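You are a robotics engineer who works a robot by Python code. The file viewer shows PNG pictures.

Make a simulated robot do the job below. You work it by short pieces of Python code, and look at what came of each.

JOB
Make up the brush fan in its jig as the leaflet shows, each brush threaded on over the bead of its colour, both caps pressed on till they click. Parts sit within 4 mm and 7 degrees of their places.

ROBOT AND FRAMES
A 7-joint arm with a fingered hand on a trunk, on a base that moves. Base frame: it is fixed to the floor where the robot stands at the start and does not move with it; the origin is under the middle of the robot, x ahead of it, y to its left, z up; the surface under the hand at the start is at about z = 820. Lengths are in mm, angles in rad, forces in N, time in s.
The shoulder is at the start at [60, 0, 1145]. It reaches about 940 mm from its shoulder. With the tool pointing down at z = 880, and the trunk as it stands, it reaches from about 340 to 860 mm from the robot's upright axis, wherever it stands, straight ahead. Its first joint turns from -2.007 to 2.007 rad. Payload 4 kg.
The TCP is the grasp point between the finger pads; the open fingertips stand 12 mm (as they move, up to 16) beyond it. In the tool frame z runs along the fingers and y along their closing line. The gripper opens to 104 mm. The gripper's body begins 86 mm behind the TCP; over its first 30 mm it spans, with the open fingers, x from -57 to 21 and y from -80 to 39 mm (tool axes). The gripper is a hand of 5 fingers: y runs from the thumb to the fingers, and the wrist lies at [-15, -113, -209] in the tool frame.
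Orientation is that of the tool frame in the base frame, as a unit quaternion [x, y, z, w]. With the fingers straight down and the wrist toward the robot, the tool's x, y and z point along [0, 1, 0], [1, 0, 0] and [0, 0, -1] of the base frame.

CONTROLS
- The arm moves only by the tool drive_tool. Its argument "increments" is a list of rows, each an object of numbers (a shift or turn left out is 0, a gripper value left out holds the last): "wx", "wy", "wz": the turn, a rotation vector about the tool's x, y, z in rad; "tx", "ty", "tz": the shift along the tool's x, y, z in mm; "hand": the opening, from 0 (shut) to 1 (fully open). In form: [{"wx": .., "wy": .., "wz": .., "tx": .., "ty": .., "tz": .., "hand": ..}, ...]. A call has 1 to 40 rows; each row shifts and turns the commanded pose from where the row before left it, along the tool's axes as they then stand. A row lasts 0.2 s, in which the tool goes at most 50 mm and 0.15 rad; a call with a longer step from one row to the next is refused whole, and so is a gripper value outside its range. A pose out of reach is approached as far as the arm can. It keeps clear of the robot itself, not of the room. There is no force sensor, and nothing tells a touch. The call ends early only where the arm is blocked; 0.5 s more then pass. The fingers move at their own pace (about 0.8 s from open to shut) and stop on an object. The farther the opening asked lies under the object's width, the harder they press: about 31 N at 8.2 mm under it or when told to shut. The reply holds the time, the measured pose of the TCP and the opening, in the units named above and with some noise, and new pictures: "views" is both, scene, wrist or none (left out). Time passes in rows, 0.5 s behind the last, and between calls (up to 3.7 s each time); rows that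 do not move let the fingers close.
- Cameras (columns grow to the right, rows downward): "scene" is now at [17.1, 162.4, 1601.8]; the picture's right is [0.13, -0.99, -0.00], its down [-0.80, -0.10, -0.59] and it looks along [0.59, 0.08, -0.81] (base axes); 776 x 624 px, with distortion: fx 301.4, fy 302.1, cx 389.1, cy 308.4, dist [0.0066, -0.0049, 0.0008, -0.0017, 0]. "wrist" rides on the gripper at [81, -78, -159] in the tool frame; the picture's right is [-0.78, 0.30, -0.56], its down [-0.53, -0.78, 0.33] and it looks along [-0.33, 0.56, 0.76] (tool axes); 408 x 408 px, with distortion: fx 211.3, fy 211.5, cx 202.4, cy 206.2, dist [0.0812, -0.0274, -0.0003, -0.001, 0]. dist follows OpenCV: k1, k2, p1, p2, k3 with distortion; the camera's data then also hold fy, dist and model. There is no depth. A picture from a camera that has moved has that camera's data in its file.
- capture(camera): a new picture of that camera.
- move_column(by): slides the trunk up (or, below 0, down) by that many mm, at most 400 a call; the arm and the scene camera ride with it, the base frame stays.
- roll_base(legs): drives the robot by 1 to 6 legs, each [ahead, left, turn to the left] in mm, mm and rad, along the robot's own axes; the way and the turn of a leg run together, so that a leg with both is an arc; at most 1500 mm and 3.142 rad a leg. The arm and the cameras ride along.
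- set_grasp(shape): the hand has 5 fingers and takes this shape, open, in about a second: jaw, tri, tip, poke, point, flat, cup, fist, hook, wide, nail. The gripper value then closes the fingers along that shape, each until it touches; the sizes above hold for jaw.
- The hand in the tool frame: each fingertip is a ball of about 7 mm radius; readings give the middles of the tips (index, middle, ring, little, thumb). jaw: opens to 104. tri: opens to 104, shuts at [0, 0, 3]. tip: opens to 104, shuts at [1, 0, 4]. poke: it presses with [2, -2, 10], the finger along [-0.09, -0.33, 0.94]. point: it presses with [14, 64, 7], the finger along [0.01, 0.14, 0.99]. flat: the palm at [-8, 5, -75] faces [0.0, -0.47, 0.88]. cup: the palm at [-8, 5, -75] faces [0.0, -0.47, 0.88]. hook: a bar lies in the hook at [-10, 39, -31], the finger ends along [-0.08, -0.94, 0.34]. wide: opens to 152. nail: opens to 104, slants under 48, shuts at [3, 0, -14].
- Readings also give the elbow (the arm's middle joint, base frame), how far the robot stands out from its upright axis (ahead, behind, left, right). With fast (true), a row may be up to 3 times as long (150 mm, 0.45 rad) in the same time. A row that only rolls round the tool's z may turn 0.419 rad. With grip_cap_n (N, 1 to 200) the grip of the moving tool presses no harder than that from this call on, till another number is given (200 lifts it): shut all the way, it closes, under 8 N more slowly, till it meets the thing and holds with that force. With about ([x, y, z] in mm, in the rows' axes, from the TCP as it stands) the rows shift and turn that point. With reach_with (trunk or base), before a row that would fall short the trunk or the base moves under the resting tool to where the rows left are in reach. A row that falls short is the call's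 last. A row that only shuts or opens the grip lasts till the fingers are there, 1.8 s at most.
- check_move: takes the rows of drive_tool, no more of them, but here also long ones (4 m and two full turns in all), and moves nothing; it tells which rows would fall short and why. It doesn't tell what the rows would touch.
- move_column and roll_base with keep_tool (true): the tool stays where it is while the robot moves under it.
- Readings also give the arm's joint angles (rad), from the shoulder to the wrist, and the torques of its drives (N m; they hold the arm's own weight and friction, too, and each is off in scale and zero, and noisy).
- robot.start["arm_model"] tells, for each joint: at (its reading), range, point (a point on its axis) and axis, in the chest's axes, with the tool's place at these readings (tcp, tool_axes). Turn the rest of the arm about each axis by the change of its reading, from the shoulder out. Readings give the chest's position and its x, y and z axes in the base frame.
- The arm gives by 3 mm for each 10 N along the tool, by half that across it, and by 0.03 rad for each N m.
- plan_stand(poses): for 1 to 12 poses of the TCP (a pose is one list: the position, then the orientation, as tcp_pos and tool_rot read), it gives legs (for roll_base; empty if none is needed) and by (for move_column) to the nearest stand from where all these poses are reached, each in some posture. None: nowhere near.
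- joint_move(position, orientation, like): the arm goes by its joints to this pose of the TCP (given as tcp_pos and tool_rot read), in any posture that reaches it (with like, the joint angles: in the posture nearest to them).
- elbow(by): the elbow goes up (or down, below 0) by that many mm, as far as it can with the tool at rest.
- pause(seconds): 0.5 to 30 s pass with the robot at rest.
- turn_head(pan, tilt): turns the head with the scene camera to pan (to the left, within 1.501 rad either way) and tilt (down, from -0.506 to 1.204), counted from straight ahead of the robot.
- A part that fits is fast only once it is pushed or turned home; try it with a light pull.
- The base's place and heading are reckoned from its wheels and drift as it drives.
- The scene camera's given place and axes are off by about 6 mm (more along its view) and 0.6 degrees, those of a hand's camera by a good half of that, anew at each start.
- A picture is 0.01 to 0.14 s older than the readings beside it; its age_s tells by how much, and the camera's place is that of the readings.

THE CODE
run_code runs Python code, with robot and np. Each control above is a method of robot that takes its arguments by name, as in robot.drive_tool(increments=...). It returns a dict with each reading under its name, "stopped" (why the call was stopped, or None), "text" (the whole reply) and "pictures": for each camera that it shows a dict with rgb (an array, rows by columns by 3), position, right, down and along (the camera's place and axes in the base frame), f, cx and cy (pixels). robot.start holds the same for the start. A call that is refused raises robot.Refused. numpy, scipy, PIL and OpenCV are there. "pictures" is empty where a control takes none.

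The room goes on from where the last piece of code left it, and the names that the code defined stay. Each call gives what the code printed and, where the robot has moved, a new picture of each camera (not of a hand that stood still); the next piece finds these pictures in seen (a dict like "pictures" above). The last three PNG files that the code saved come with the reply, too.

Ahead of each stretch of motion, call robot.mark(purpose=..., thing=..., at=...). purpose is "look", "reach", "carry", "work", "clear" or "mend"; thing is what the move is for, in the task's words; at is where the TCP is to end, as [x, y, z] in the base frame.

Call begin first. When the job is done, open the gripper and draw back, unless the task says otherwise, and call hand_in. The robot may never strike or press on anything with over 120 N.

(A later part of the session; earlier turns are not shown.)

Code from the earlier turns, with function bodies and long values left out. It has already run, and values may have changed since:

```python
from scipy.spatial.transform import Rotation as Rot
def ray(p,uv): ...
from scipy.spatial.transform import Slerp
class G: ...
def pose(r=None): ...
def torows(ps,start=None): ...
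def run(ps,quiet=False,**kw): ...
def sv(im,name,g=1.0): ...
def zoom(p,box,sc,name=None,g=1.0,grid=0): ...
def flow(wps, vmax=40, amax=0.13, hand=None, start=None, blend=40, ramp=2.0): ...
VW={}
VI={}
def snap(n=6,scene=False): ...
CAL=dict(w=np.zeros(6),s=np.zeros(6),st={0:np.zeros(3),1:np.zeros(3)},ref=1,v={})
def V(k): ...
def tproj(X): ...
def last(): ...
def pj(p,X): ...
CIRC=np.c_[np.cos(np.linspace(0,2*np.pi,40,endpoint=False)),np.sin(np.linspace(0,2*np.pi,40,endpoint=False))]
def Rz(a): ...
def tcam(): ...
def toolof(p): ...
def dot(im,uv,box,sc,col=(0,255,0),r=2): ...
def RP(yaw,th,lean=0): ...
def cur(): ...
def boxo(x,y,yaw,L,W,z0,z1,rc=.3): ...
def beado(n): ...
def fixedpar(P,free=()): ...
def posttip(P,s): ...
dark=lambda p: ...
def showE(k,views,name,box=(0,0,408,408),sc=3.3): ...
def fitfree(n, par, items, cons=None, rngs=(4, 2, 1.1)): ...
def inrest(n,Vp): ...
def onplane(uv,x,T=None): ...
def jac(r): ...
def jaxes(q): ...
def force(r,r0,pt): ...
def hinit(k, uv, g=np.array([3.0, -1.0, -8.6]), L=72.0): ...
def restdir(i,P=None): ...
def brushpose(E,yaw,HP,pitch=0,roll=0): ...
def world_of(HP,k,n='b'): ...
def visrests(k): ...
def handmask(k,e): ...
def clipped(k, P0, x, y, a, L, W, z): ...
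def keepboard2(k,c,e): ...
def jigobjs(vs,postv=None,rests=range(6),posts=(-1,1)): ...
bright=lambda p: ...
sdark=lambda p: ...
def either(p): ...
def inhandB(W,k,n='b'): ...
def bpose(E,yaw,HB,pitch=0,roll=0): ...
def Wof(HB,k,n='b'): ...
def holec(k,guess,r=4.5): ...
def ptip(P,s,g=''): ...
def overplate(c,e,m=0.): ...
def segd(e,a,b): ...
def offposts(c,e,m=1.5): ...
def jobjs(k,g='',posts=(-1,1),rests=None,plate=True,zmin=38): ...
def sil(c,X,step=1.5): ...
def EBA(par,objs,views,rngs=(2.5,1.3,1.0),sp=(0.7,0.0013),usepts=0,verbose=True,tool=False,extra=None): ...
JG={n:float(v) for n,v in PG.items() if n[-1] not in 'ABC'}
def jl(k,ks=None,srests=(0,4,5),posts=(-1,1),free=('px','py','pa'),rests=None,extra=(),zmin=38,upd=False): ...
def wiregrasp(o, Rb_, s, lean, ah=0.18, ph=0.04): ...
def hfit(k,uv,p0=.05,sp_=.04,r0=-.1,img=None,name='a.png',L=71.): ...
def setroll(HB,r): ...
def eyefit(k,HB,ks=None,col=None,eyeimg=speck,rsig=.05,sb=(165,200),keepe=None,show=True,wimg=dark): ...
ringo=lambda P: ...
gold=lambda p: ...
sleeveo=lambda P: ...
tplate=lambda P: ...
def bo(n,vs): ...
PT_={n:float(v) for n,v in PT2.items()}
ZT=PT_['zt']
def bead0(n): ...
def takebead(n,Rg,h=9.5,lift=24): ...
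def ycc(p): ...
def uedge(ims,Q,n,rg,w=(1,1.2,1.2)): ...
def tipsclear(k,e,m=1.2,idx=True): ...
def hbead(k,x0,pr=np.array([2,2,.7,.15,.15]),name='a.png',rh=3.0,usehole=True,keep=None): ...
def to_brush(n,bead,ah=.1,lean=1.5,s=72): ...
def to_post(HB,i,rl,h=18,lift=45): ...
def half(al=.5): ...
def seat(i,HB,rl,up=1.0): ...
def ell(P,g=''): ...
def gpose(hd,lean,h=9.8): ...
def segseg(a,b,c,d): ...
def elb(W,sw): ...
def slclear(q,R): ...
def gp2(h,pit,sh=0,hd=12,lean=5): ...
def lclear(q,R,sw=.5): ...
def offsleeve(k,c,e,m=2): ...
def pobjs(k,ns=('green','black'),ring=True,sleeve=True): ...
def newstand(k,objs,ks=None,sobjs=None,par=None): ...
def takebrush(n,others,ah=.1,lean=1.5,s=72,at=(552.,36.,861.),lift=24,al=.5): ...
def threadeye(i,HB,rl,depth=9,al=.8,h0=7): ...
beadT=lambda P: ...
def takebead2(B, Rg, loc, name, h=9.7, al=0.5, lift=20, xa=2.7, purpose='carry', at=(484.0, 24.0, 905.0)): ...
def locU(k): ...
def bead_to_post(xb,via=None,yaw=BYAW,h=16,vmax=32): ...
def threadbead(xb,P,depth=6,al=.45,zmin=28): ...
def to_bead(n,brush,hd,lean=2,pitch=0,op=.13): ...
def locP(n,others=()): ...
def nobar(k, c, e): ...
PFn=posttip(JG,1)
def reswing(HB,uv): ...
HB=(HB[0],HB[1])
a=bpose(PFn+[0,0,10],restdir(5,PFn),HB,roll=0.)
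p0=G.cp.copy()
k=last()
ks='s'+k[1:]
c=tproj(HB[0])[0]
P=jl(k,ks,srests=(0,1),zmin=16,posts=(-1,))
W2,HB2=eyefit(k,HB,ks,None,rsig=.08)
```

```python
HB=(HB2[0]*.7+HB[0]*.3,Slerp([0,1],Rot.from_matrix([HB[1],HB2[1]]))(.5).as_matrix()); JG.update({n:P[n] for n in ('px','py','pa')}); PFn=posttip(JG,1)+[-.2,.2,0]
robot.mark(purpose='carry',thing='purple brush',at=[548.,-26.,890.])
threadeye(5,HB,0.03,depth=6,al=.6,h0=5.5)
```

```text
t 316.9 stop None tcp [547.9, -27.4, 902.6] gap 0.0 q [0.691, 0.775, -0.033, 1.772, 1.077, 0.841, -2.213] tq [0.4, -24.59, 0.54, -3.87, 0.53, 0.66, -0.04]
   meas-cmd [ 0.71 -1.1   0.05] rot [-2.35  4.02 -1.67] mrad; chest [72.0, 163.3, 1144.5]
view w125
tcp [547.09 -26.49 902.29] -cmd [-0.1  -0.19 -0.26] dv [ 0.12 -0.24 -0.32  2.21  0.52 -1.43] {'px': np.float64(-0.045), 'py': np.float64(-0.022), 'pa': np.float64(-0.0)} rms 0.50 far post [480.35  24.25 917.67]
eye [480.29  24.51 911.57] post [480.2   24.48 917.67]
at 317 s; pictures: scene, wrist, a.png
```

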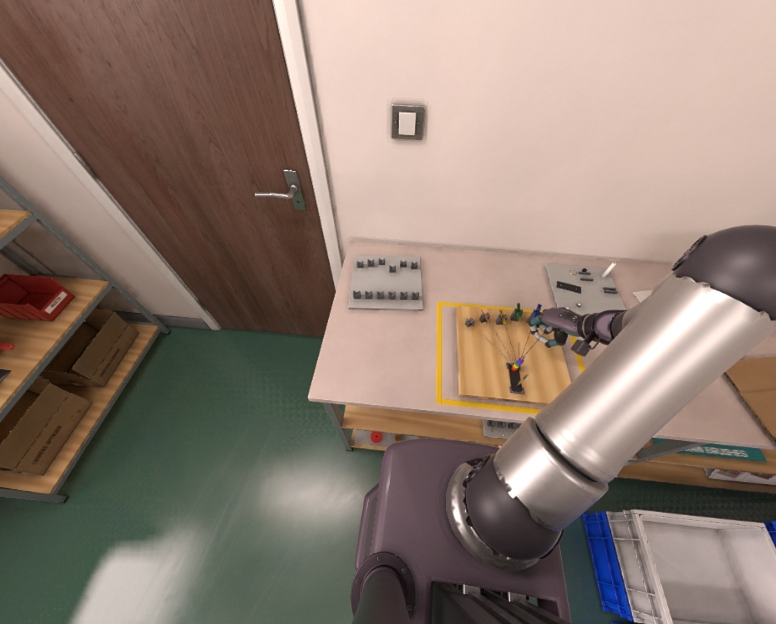

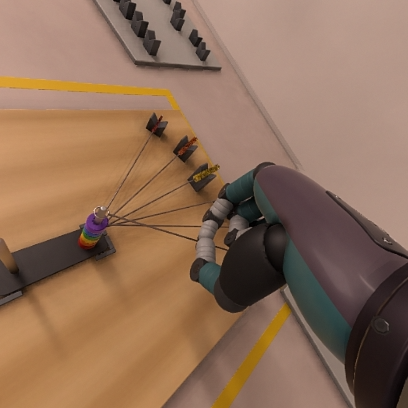

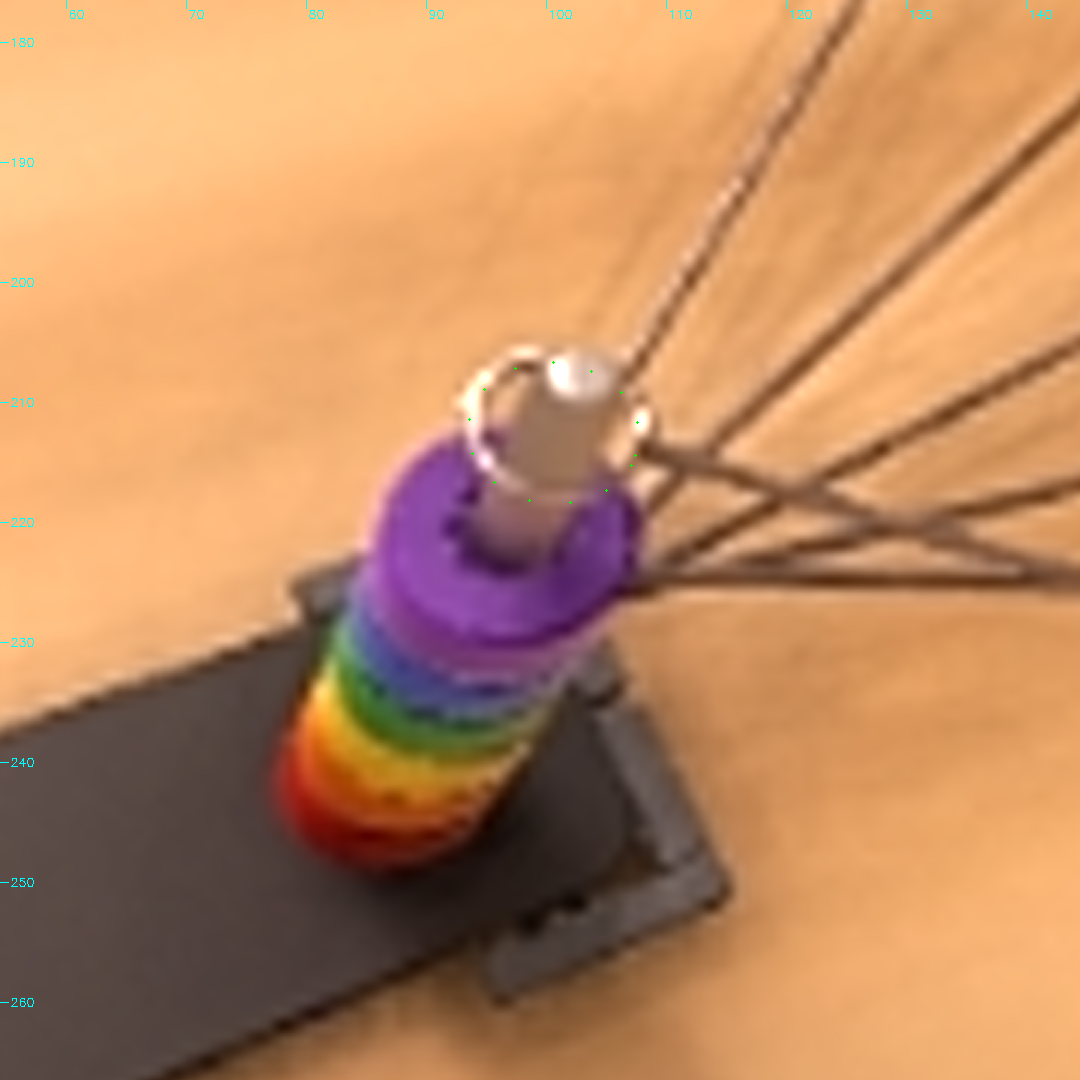

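```python
half(.85); seat(5,HB,0.03,up=.7)
```

```text
t 318.0 stop None tcp [546.2, -27.4, 890.3] gap 0.0 q [0.7, 0.803, -0.023, 1.768, 1.091, 0.826, -2.239] tq [0.23, -24.75, 0.73, -2.97, 0.47, 0.45, -0.01]
   meas-cmd [-0.99 -1.1  -0.38] rot [-2.35  4.02 -1.67] mrad; chest [71.9, 163.3, 1144.5]
view w126
(array([-0.26, -0.35,  1.79]), 4.731598058283303)
tcp [546.73 -26.47 890.43] -cmd [-0.46 -0.17 -0.26] dv [-1.3  -1.99 -0.13  4.02  1.73 -2.97] {'px': np.float64(0.039), 'py': np.float64(-0.023), 'pa': np.float64(0.002)} rms 0.51 far post [480.43  24.31 917.67]
eye [479.88  24.47 899.7 ]
at 318 s; pictures: scene, wrist, a.png, b.png
```

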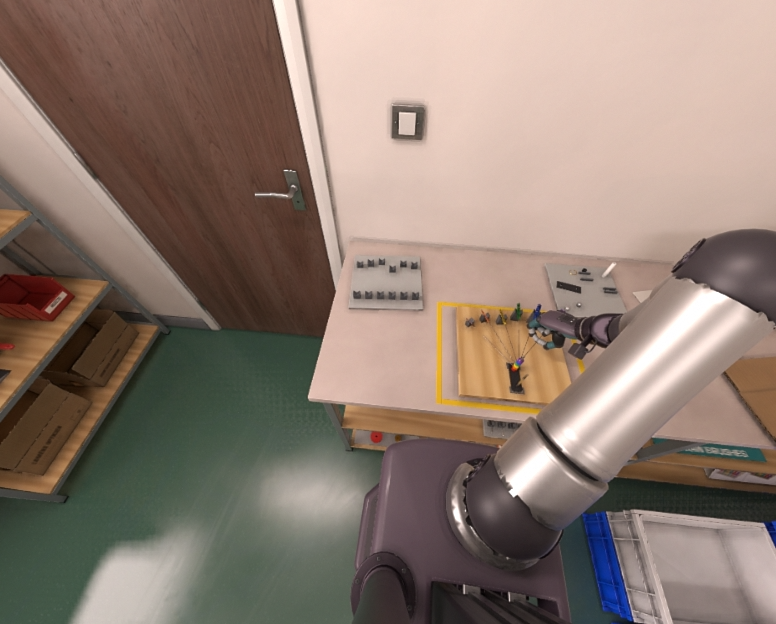

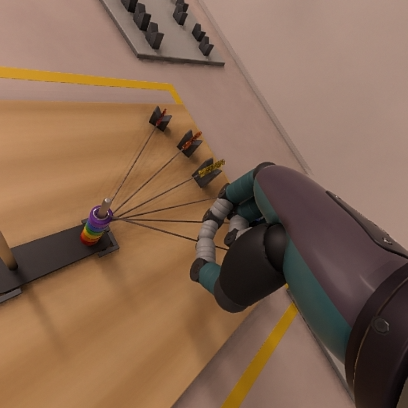

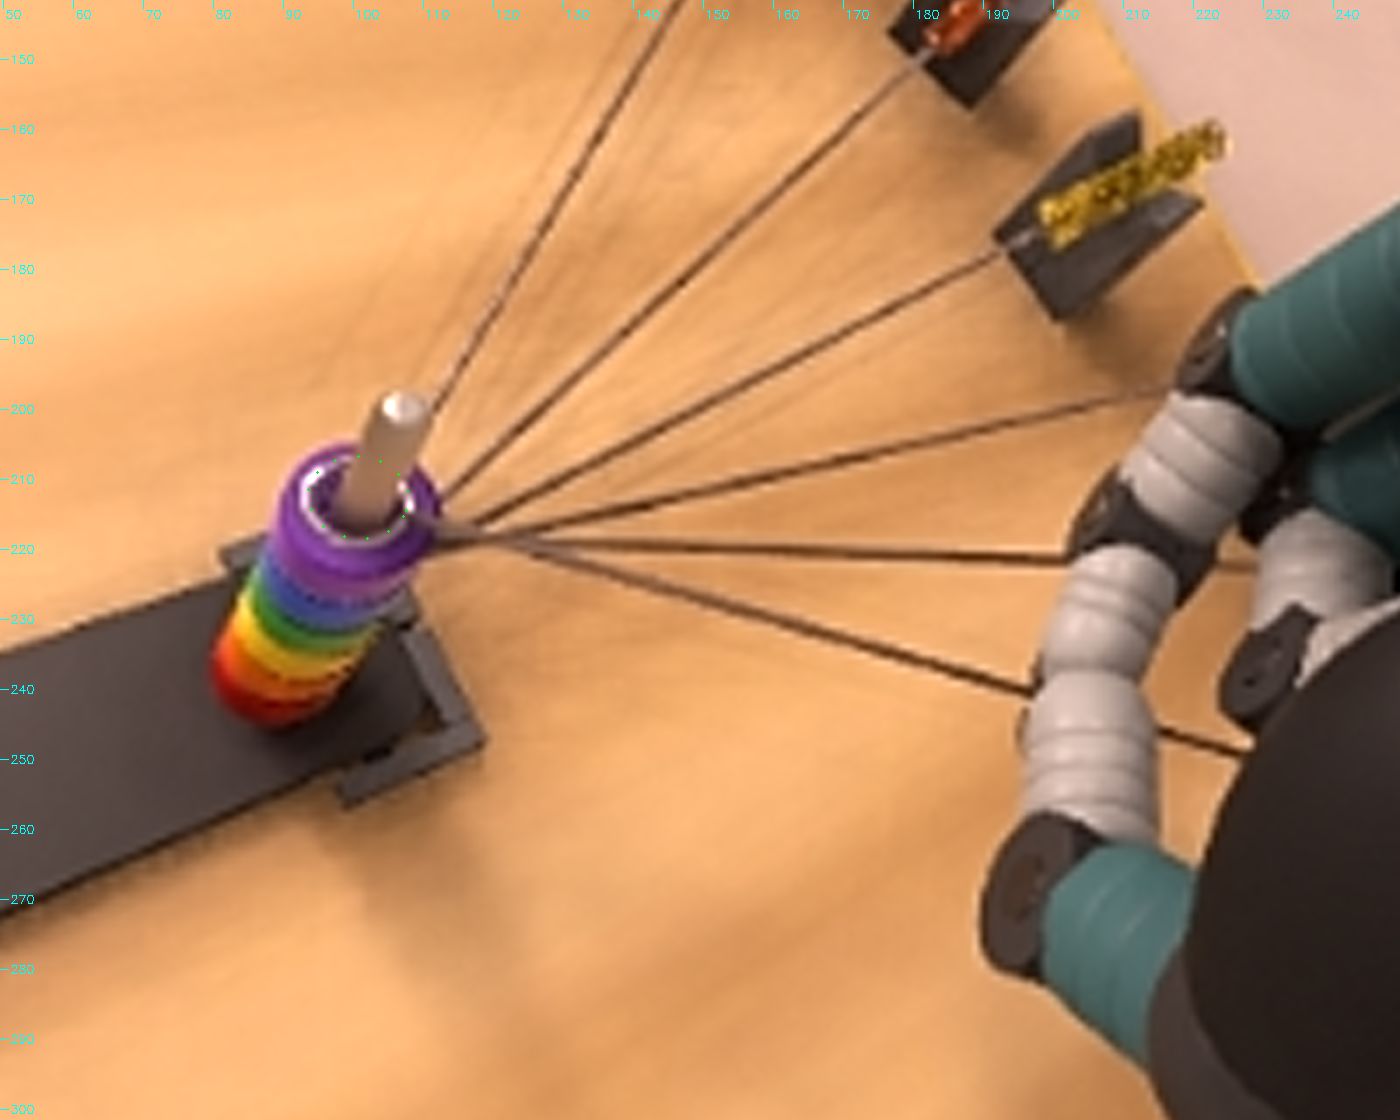

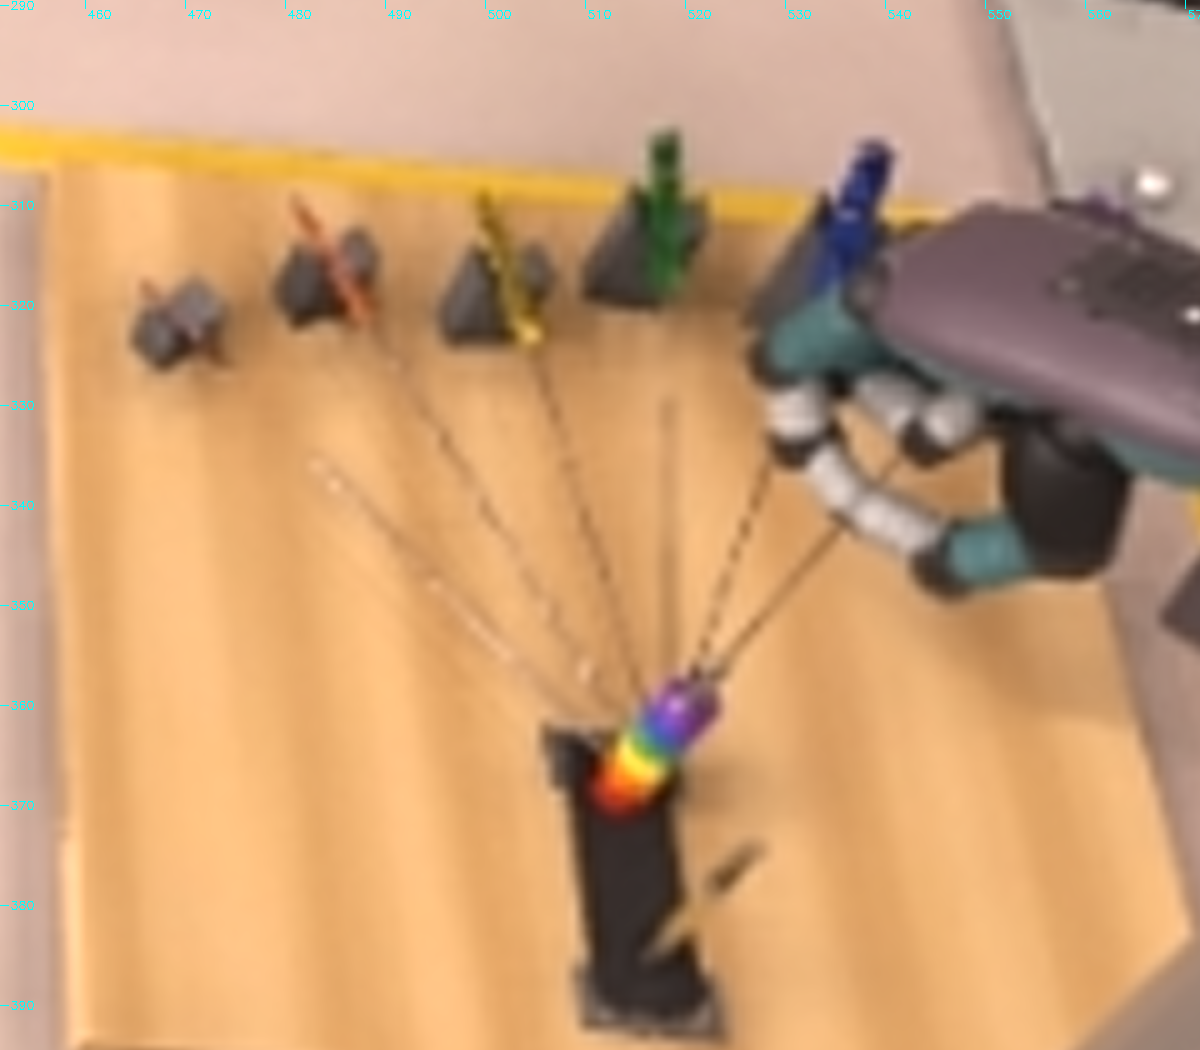

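```python
bar=lambda n:(lambda P:boxo(P[n+'x'],P[n+'y'],P[n+'a'],P['bL'],P['bW'],P['zt'],P['zt']+P['bH']))
par=fixedpar(PT_); par.update(b1x=(888,2),b1y=(-263.5,2),b1a=(1.6,.05),b2x=(859,2),b2y=(-264,2),b2a=(1.6,.05),bL=(40,2),bW=(6,1),bH=(5,1.5))
vs=['w76','w77','w79','w93','w113']
def notbead(k,c,e): return np.linalg.norm(e-pj(c,bead0('black'))[0],axis=1)>11*211/np.linalg.norm(bead0('black')-c['position'])
bak={q:CAL['v'][q].copy() for q in vs}
P=EBA(par,[(bar('b1'),dark,vs,notbead),(bar('b2'),dark,vs,None),(ringo,gold,vs,None,'r',.35),(beado('black'),dark,vs,nobar),(tplate,dark,['w93','w113'],None),(sleeveo,bright,['w76','w77','w79'],None)],vs,rngs=(3.5,1.8,1.1),sp=(.9,.0015))
PT_.update({n:P[n] for n in ['b1x','b1y','b1a','b2x','b2y','b2a','bL','bW','bH']})
im=zoom(VW['w77'],(10,140,140,280),9,None,1.5,10); dot(im,pj(V('w77'),np.r_[bar('b1')(P),bar('b2')(P)]),(10,140),9); sv(im,'a.png')
for q in ('w28','w49','w60'):
    p,R=toolof(V(q)); print(q,p,np.degrees(np.arctan2(R[1,1],R[0,1])),np.degrees(np.arcsin(R[2,0])),np.degrees(np.arcsin(R[2,1])))
sv(zoom(VW['w2'],(0,0,408,408),3.5,None,1.3),'b.png')
```

```text
{'b1x': 889.978, 'b1y': -265.303, 'b1a': 1.604, 'b2x': 860.204, 'b2y': -266.363, 'b2a': 1.606, 'bL': 39.332, 'bW': 5.806, 'bH': 7.18} rms 0.4460056289090567
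w76 dv [ 0.84  1.5  -0.91  0.12 -0.08  0.61] [ 923.72 -351.72  895.47]
w77 dv [ 0.27  0.59 -2.04  0.42  0.33  0.95] [ 922.79 -346.82  838.92]
w79 dv [ 0.93  0.5  -2.16  0.85 -0.2   0.07] [ 923.39 -350.18  904.62]
w93 dv [ 0.1  -1.17  0.11  0.27 -0.72 -1.04] [ 725.43 -262.74  843.48]
w113 dv [ 0.78 -2.14  0.02  0.47 -0.35 -0.98] [ 715.19 -302.57  841.84]
w28 [ 893.61 -308.58  848.6 ] 24.70957557409529 -35.178789794895806 -0.13422544507676787
w49 [ 714.78 -209.65  848.2 ] 30.942540218612407 -3.3620178703049017 0.23299814874467278
w60 [ 902.62 -192.77  849.19] -12.211759462988386 -1.9679722167245097 5.290807587168978
at 318 s; pictures: a.png, b.png
```

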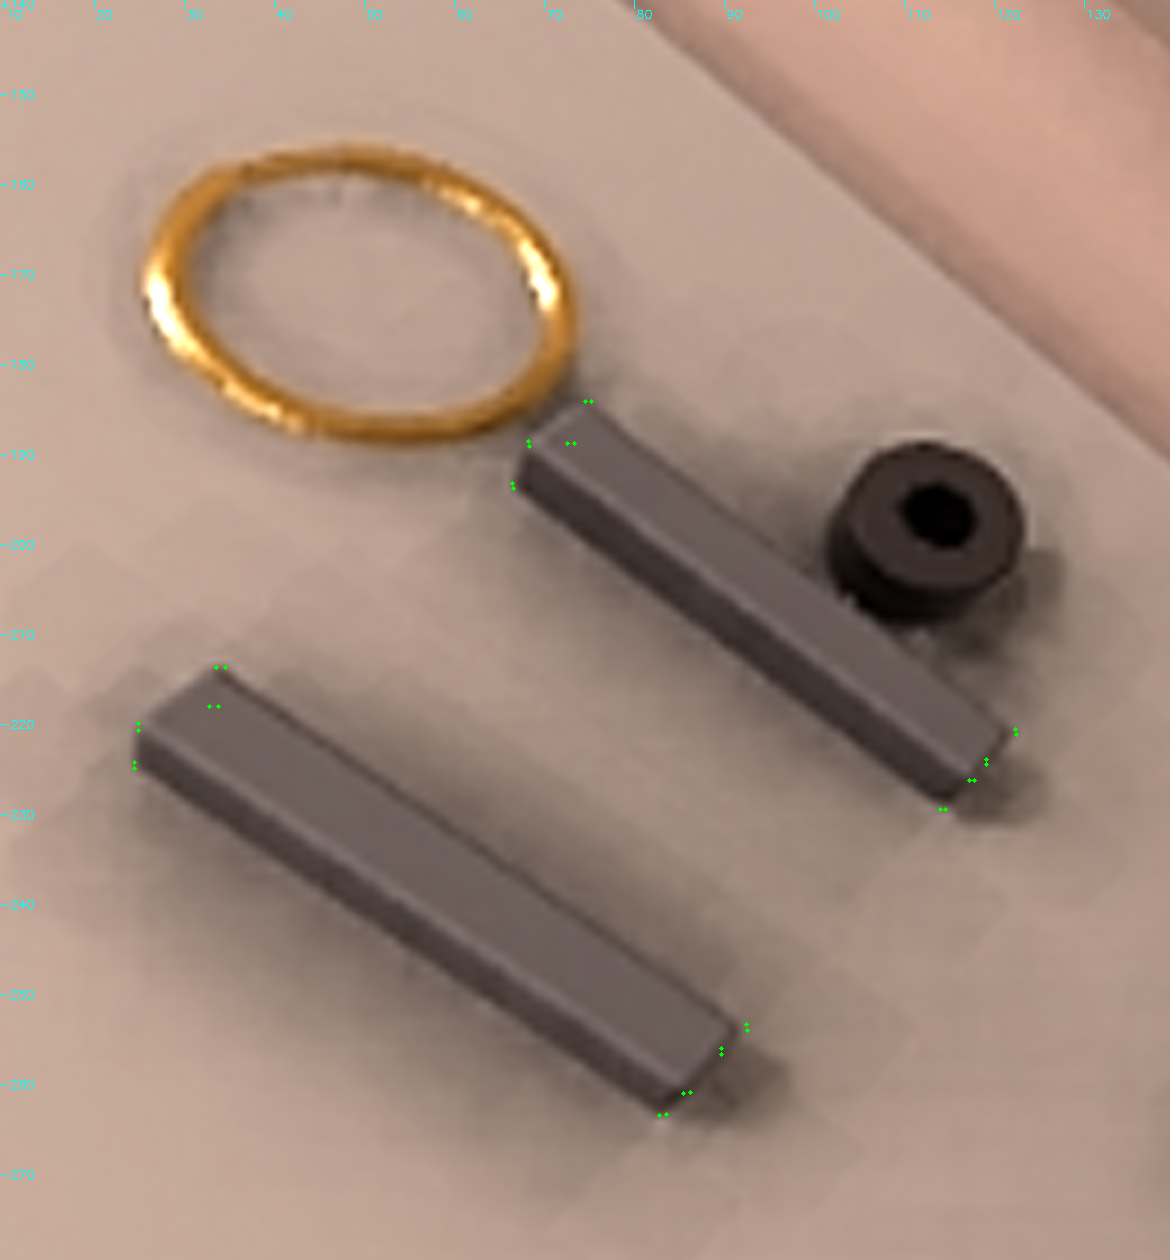

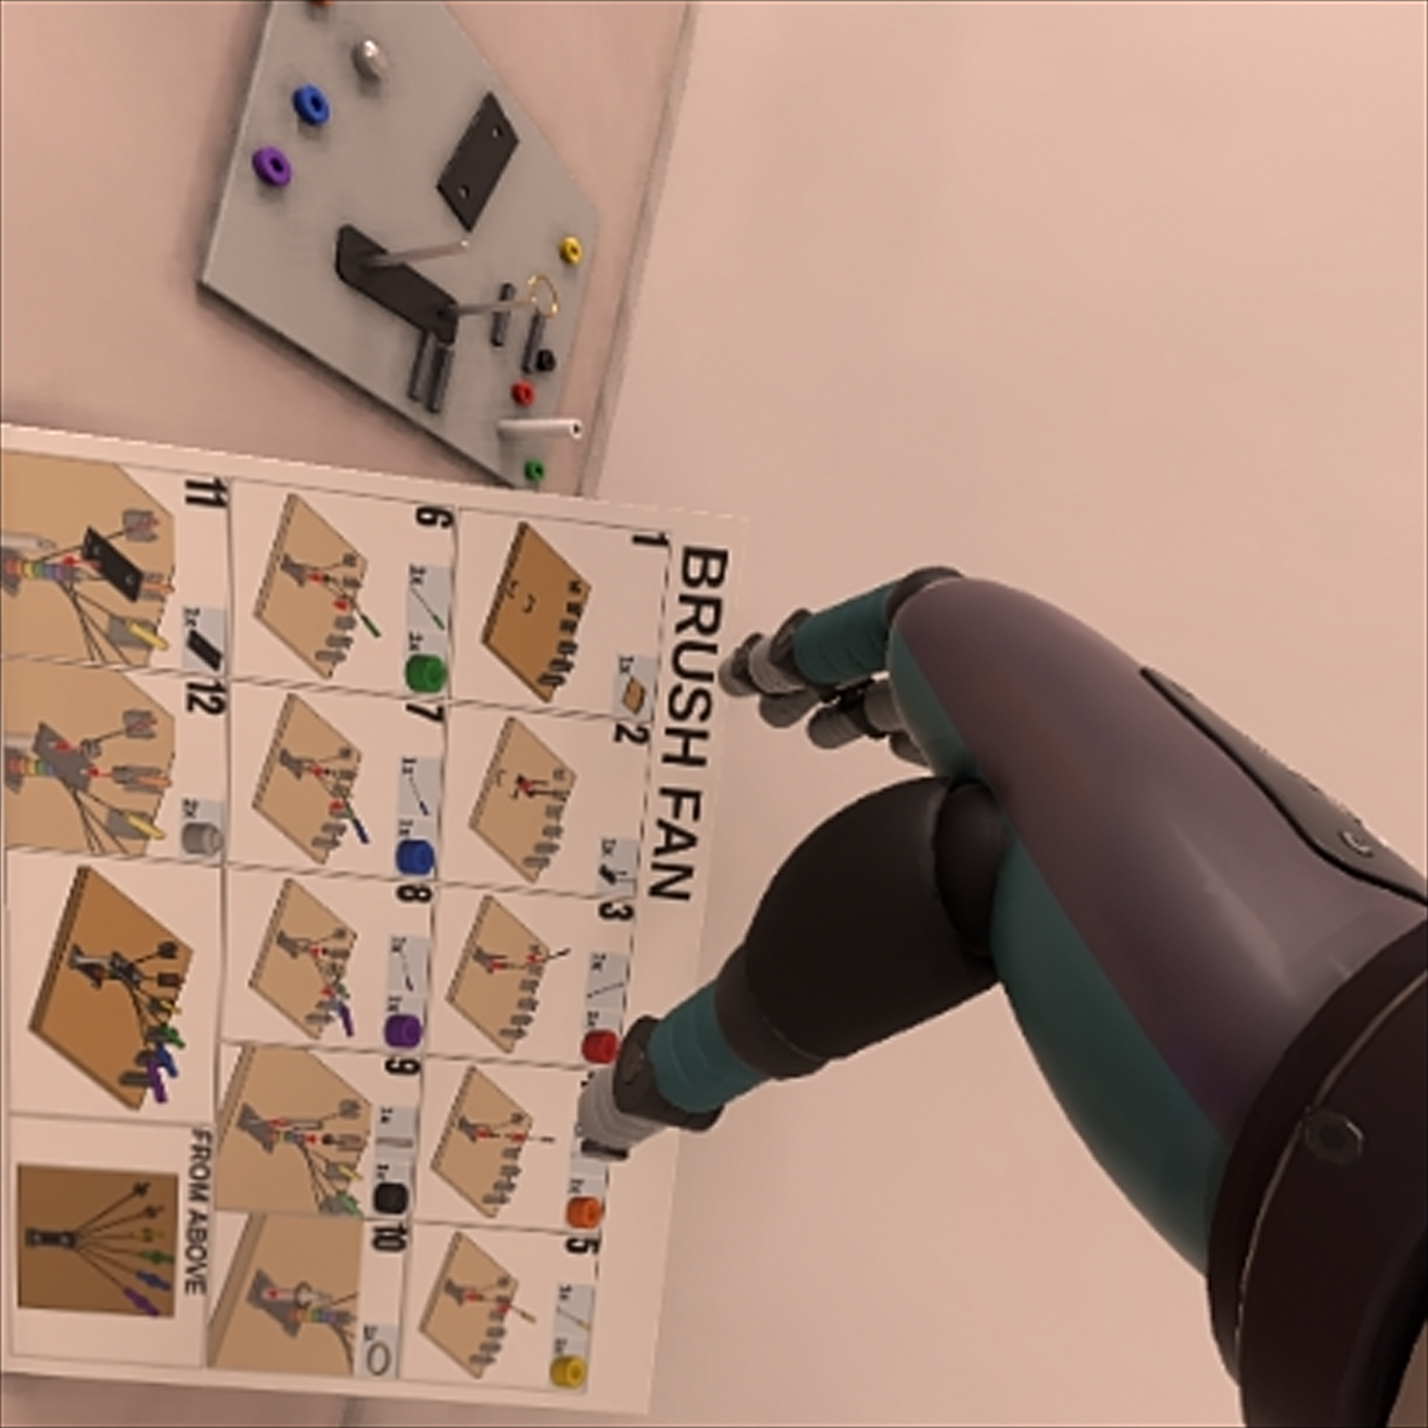

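```python
half(.7); p0=G.cp.copy(); R0_=G.cR.copy(); Rs=RP(np.radians(-35),0,np.radians(2)); DB=np.array([17.,-328.,0])
qs=np.array([PT_['sx'],PT_['sy'],ZT+PT_['sH']])-Rs@[3.,-.5,-12.3]; qpre=qs+[-22,12,62]-DB; print(qs,qpre)
Rm=Slerp([0,1],Rot.from_matrix([R0_,Rs]))
ps=flow([(p0+[0,0,42],R0_,.13),(p0+[60,0,62],Rm(.15).as_matrix(),.22),(qpre,Rs,.22)],vmax=42,blend=22,ramp=2.5)
t=robot.check_move(increments=torows(ps+[(qs-DB,Rs,.22)]))['text']; print(t[:100]); assert t.startswith('every')
robot.mark(purpose='clear',thing='purple brush',at=[float(v) for v in p0+[0,0,40]])
run([(p0,R0_,.13)],quiet=True)
robot.mark(purpose='reach',thing='white sleeve',at=[float(v) for v in qs])
run(ps); snap(n=6,scene=True); k=last(); print(G.last['elbow'])
zoom(VW['s'+k[1:]],(455,290,585,400),9,'b.png',1.2,10)
```

```text
[ 885.79 -332.39  880.  ] [846.79   7.61 942.  ]
every row is in reach
fingertips at the last pose, as now bent (base frame): [[874.0, 0.0, 895.0], [
t 323.7 stop None tcp [847.0, 9.3, 941.7] gap 23.1 q [-0.241, 1.262, -0.965, 1.007, 0.93, 0.586, 0.052] tq [-0.45, -33.18, -4.52, -3.84, 0.04, -0.77, -0.03]
   meas-cmd [ 0.21  1.69 -0.3 ] rot [-1.13 -0.29 10.32] mrad; chest [74.2, 162.8, 1145.4]
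view w127
[452.5, 245.5, 1252.8]
at 324 s; pictures: scene, wrist, b.png
```

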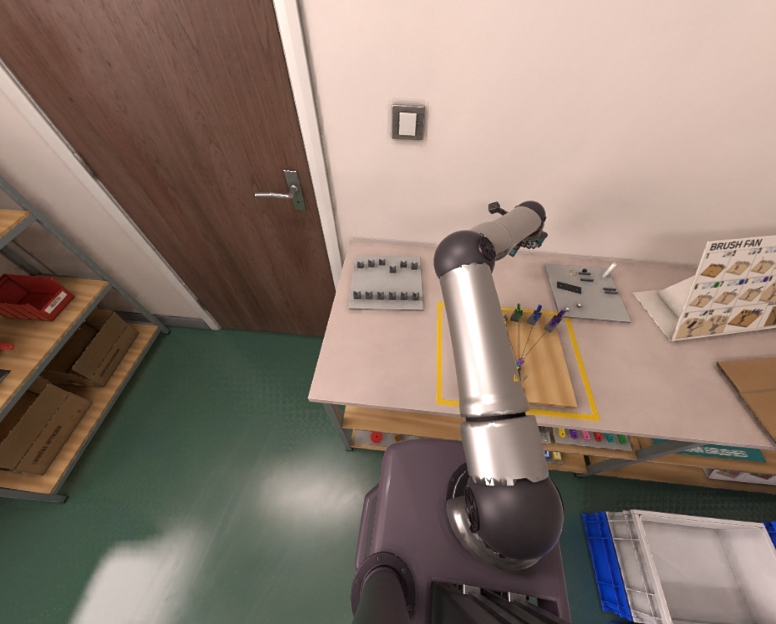

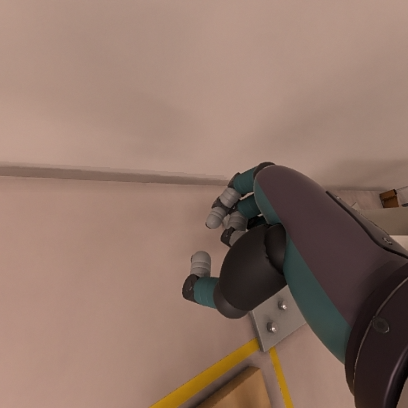

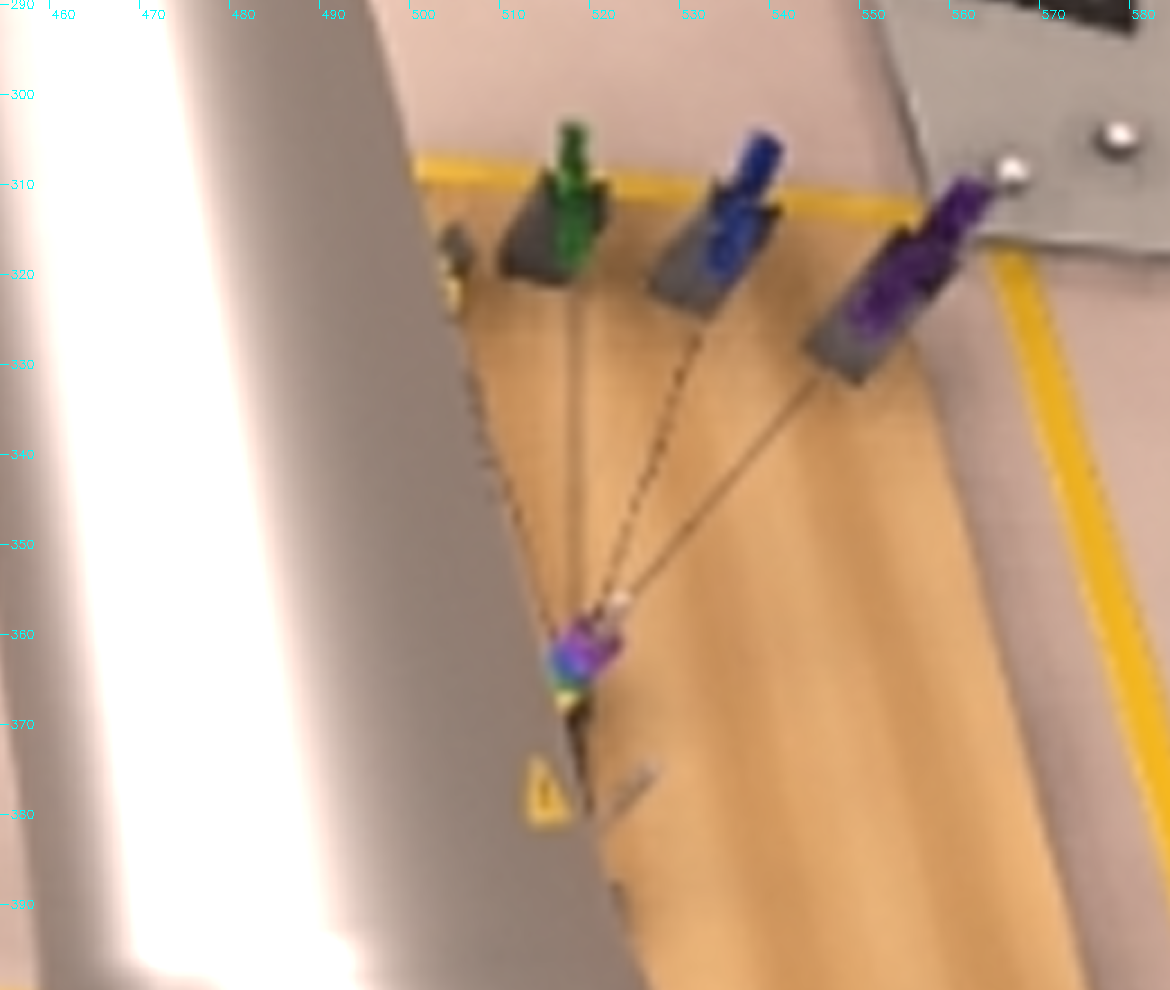

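```python
r=robot.roll_base(legs=[[14.5,-328,0]]); print(r['stopped'],r['robot x, y, heading'],r['tcp_pos'])
G.last=r; G.stand=5; CAL['st'][5]=CAL['st'][4].copy(); G.cp,G.cR=pose(r)
snap(n=8,scene=True); k=last(); ks='s'+k[1:]
def tobjs(k,what):
    d={'plate':(tplate,dark,[k],None),'ring':(ringo,gold,[k],None,'r',.35),'black':(beado('black'),dark,[k],nobar),'b1':(bar('b1'),dark,[k],notbead),'b2':(bar('b2'),dark,[k],None),'sleeve':(sleeveo,bright,[k],None)}
    return [d[n] for n in what.split()]
im=zoom(VW[k],(0,0,408,408),3,None,1.5,20); dot(im,pj(V(k),np.r_[tplate(PT_),ringo(PT_)[::4],sleeveo(PT_)[::5],bar('b1')(PT_)]),(0,0),3); sv(im,'a.png')
```

```text
None [89.3, -164.0, 0.011] [866.1, -314.5, 942.9]
view w128
at 326 s; pictures: scene, wrist, a.png
```

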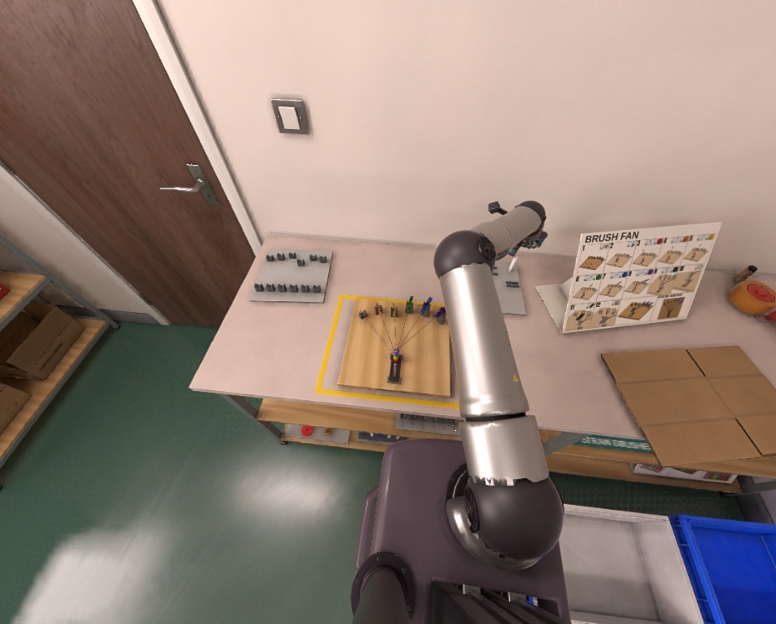

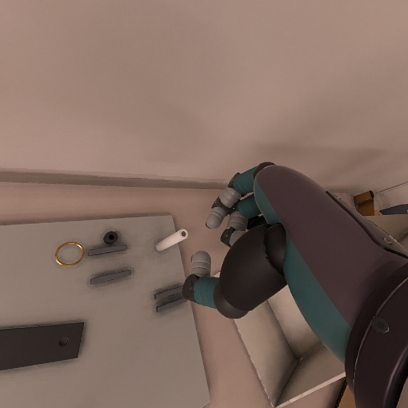

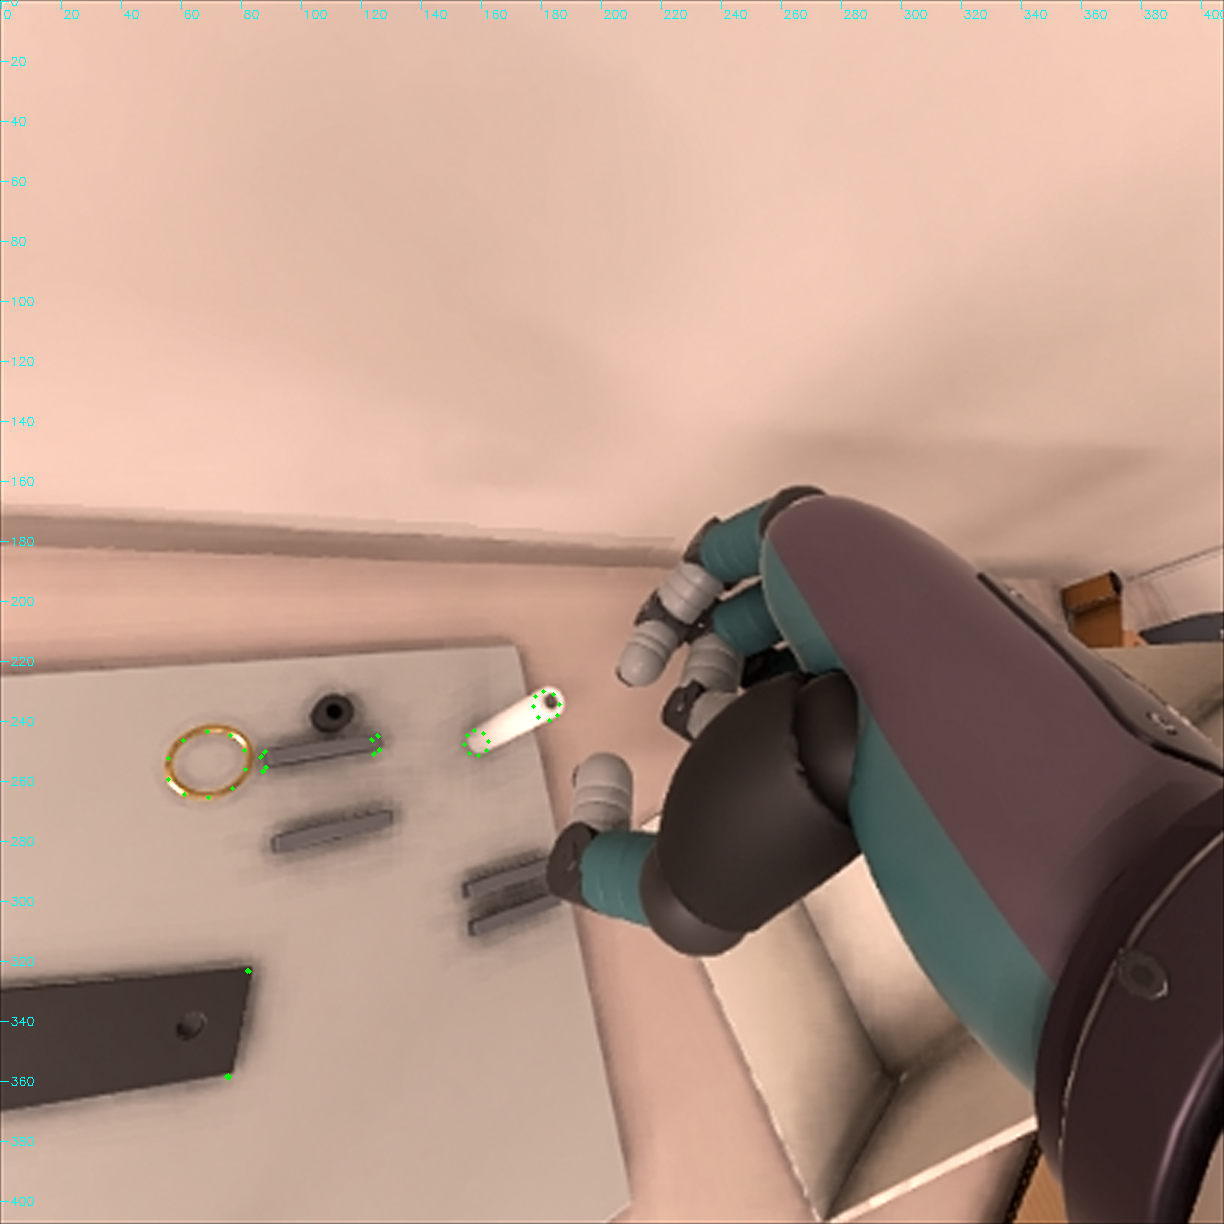

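```python
newstand(k,tobjs(k,'plate ring black b1 b2 sleeve'),ks,jobjs(ks,rests=(0,1,2,3),posts=()))
shole=lambda P:np.c_[CIRC*P['sh'],np.zeros(40)]+[P['sx'],P['sy'],P['zt']+P['sH']]
PT_['sh']=3.0
vs=['w76','w77','w78','w79',k,'w113','w93']
par=fixedpar(PT_); par.update(sx=(PT_['sx'],1),sy=(PT_['sy'],1),sH=(PT_['sH'],1.5),sR=(5.9,.2),sh=(3,.3))
objs=[(shole,dark,vs[:5],None),(sleeveo,bright,vs[:5],None)]
for q in vs: objs+=tobjs(q,'ring black b1 b2'+(' plate' if q in (k,'w113','w93') else ''))
P=EBA(par,objs,vs,rngs=(2.5,1.5,1.1),sp=(.9,.0015)); print(G.sd)
ims=[]
for q in ('w76','w78',k):
    c=pj(V(q),[P['sx'],P['sy'],ZT+40])[0]; box=(int(c[0])-35,int(c[1])-30,int(c[0])+35,int(c[1])+30); im=zoom(VW[q],box,7.5,None,1.1,10); dot(im,pj(V(q),np.r_[sleeveo(P)[::2],shole(P)[::2]]),box,7.5,r=1); ims.append(im)
sv(np.hstack(ims),'a.png')
```

```text
w128 dv [-1.79  0.03 -1.5   3.22 -3.66  3.52]
s128 dv [-0.8   1.   -3.75 -0.88 -0.65  0.99]
w128 dv [-0.3  -0.32 -1.54  1.27 -2.5   0.79]
s128 dv [ 0.81  0.85 -3.63  0.01 -0.58 -0.77]
{} rms 0.7636152301734662
w128 dv [ 0.07 -0.   -1.43  0.28 -0.53  0.15] [ 865.14 -314.51  941.04]
s128 dv [ 0.45  0.31 -2.24  0.41  0.03 -0.36] 
stand [-0.69  0.47  1.26]
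{'sx': 886.924, 'sy': -329.618, 'sR': 5.846, 'sH': 63.472, 'sh': 2.893} rms 0.4779459622904901
w76 dv [ 0.86  1.54 -0.58 -0.29  0.46  0.88] [ 923.7  -351.7   895.77]
w77 dv [ 0.24  0.63 -1.95  0.18  0.36  0.78] [ 922.74 -346.83  839.01]
w78 dv [ 0.92  0.7  -1.84  0.49 -0.63  0.04] [ 921.04 -348.    842.66]
w79 dv [ 0.92  0.47 -1.85  0.6   0.16  0.59] [ 923.38 -350.19  904.91]
w128 dv [ 0.08  0.02 -1.47  0.17 -0.52  0.35] [ 865.17 -314.49  941.01]
w113 dv [ 0.76 -2.14  0.04  0.45 -0.32 -0.94] [ 715.17 -302.58  841.86]
w93 dv [ 0.1  -1.16  0.12  0.26 -0.71 -1.  ] [ 725.43 -262.73  843.48]
{'sx': np.float64(0.07600105528894095), 'sy': np.float64(0.07302890600370071), 'sR': np.float64(0.0260605105229234), 'sH': np.float64(0.13278672447886922), 'sh': np.float64(0.03377550177868637)}
at 326 s; pictures: a.png
```

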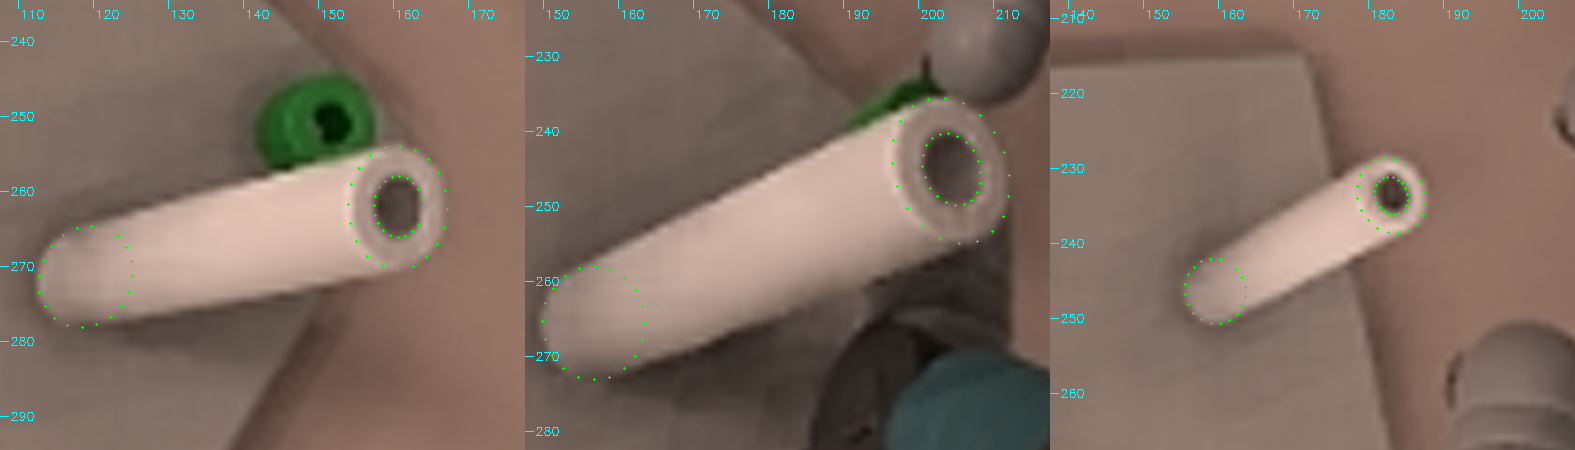

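```python
PT_.update({n:P[n] for n in ('sx','sy','sR','sH','sh')}); ST=np.array([PT_['sx'],PT_['sy'],ZT+PT_['sH']])
cur(); qs=ST-Rs@[3.,-.8,-11.7]
run(flow([(qs+[-3,2,32],Rs,.22),(qs+[0,0,13],Rs,.22)],vmax=14,blend=10,ramp=2))
snap(n=6); k=last()
def locS(k):
    P=EBA(fixedpar(PT_),[(shole,dark,[k],None)]+tobjs(k,'ring black b1 b2 sleeve'),[k],rngs=(3,1.6,1.1),sp=(1.2,.0015)); p,R=toolof(V(k)); t=R.T@(ST-p); print('top in tool',t,'-cmd',p-G.cp); return t
locS(k); showE(k,[k],'a.png',box=(20,180,260,320),sc=6)
```

```text
t 328.4 stop None tcp [886.0, -332.3, 896.2] gap 23.1 q [-0.159, 1.396, -0.967, 0.838, 0.916, 0.59, 0.15] tq [-0.43, -36.23, -4.18, -3.27, -0.16, -0.81, 0.09]
   meas-cmd [-0.19  0.47  2.42] rot [-1.84  1.36 -4.06] mrad; chest [90.4, -165.8, 1145.7]
view w129
{} rms 0.8710098324480184
w129 dv [-0.16 -1.04 -2.23 -0.06 -0.27 -0.79] [ 885.96 -331.93  893.5 ]
top in tool [ 2.44 -0.58  1.03] -cmd [-0.24  0.84 -0.28]
at 328 s; pictures: scene, wrist, a.png
```

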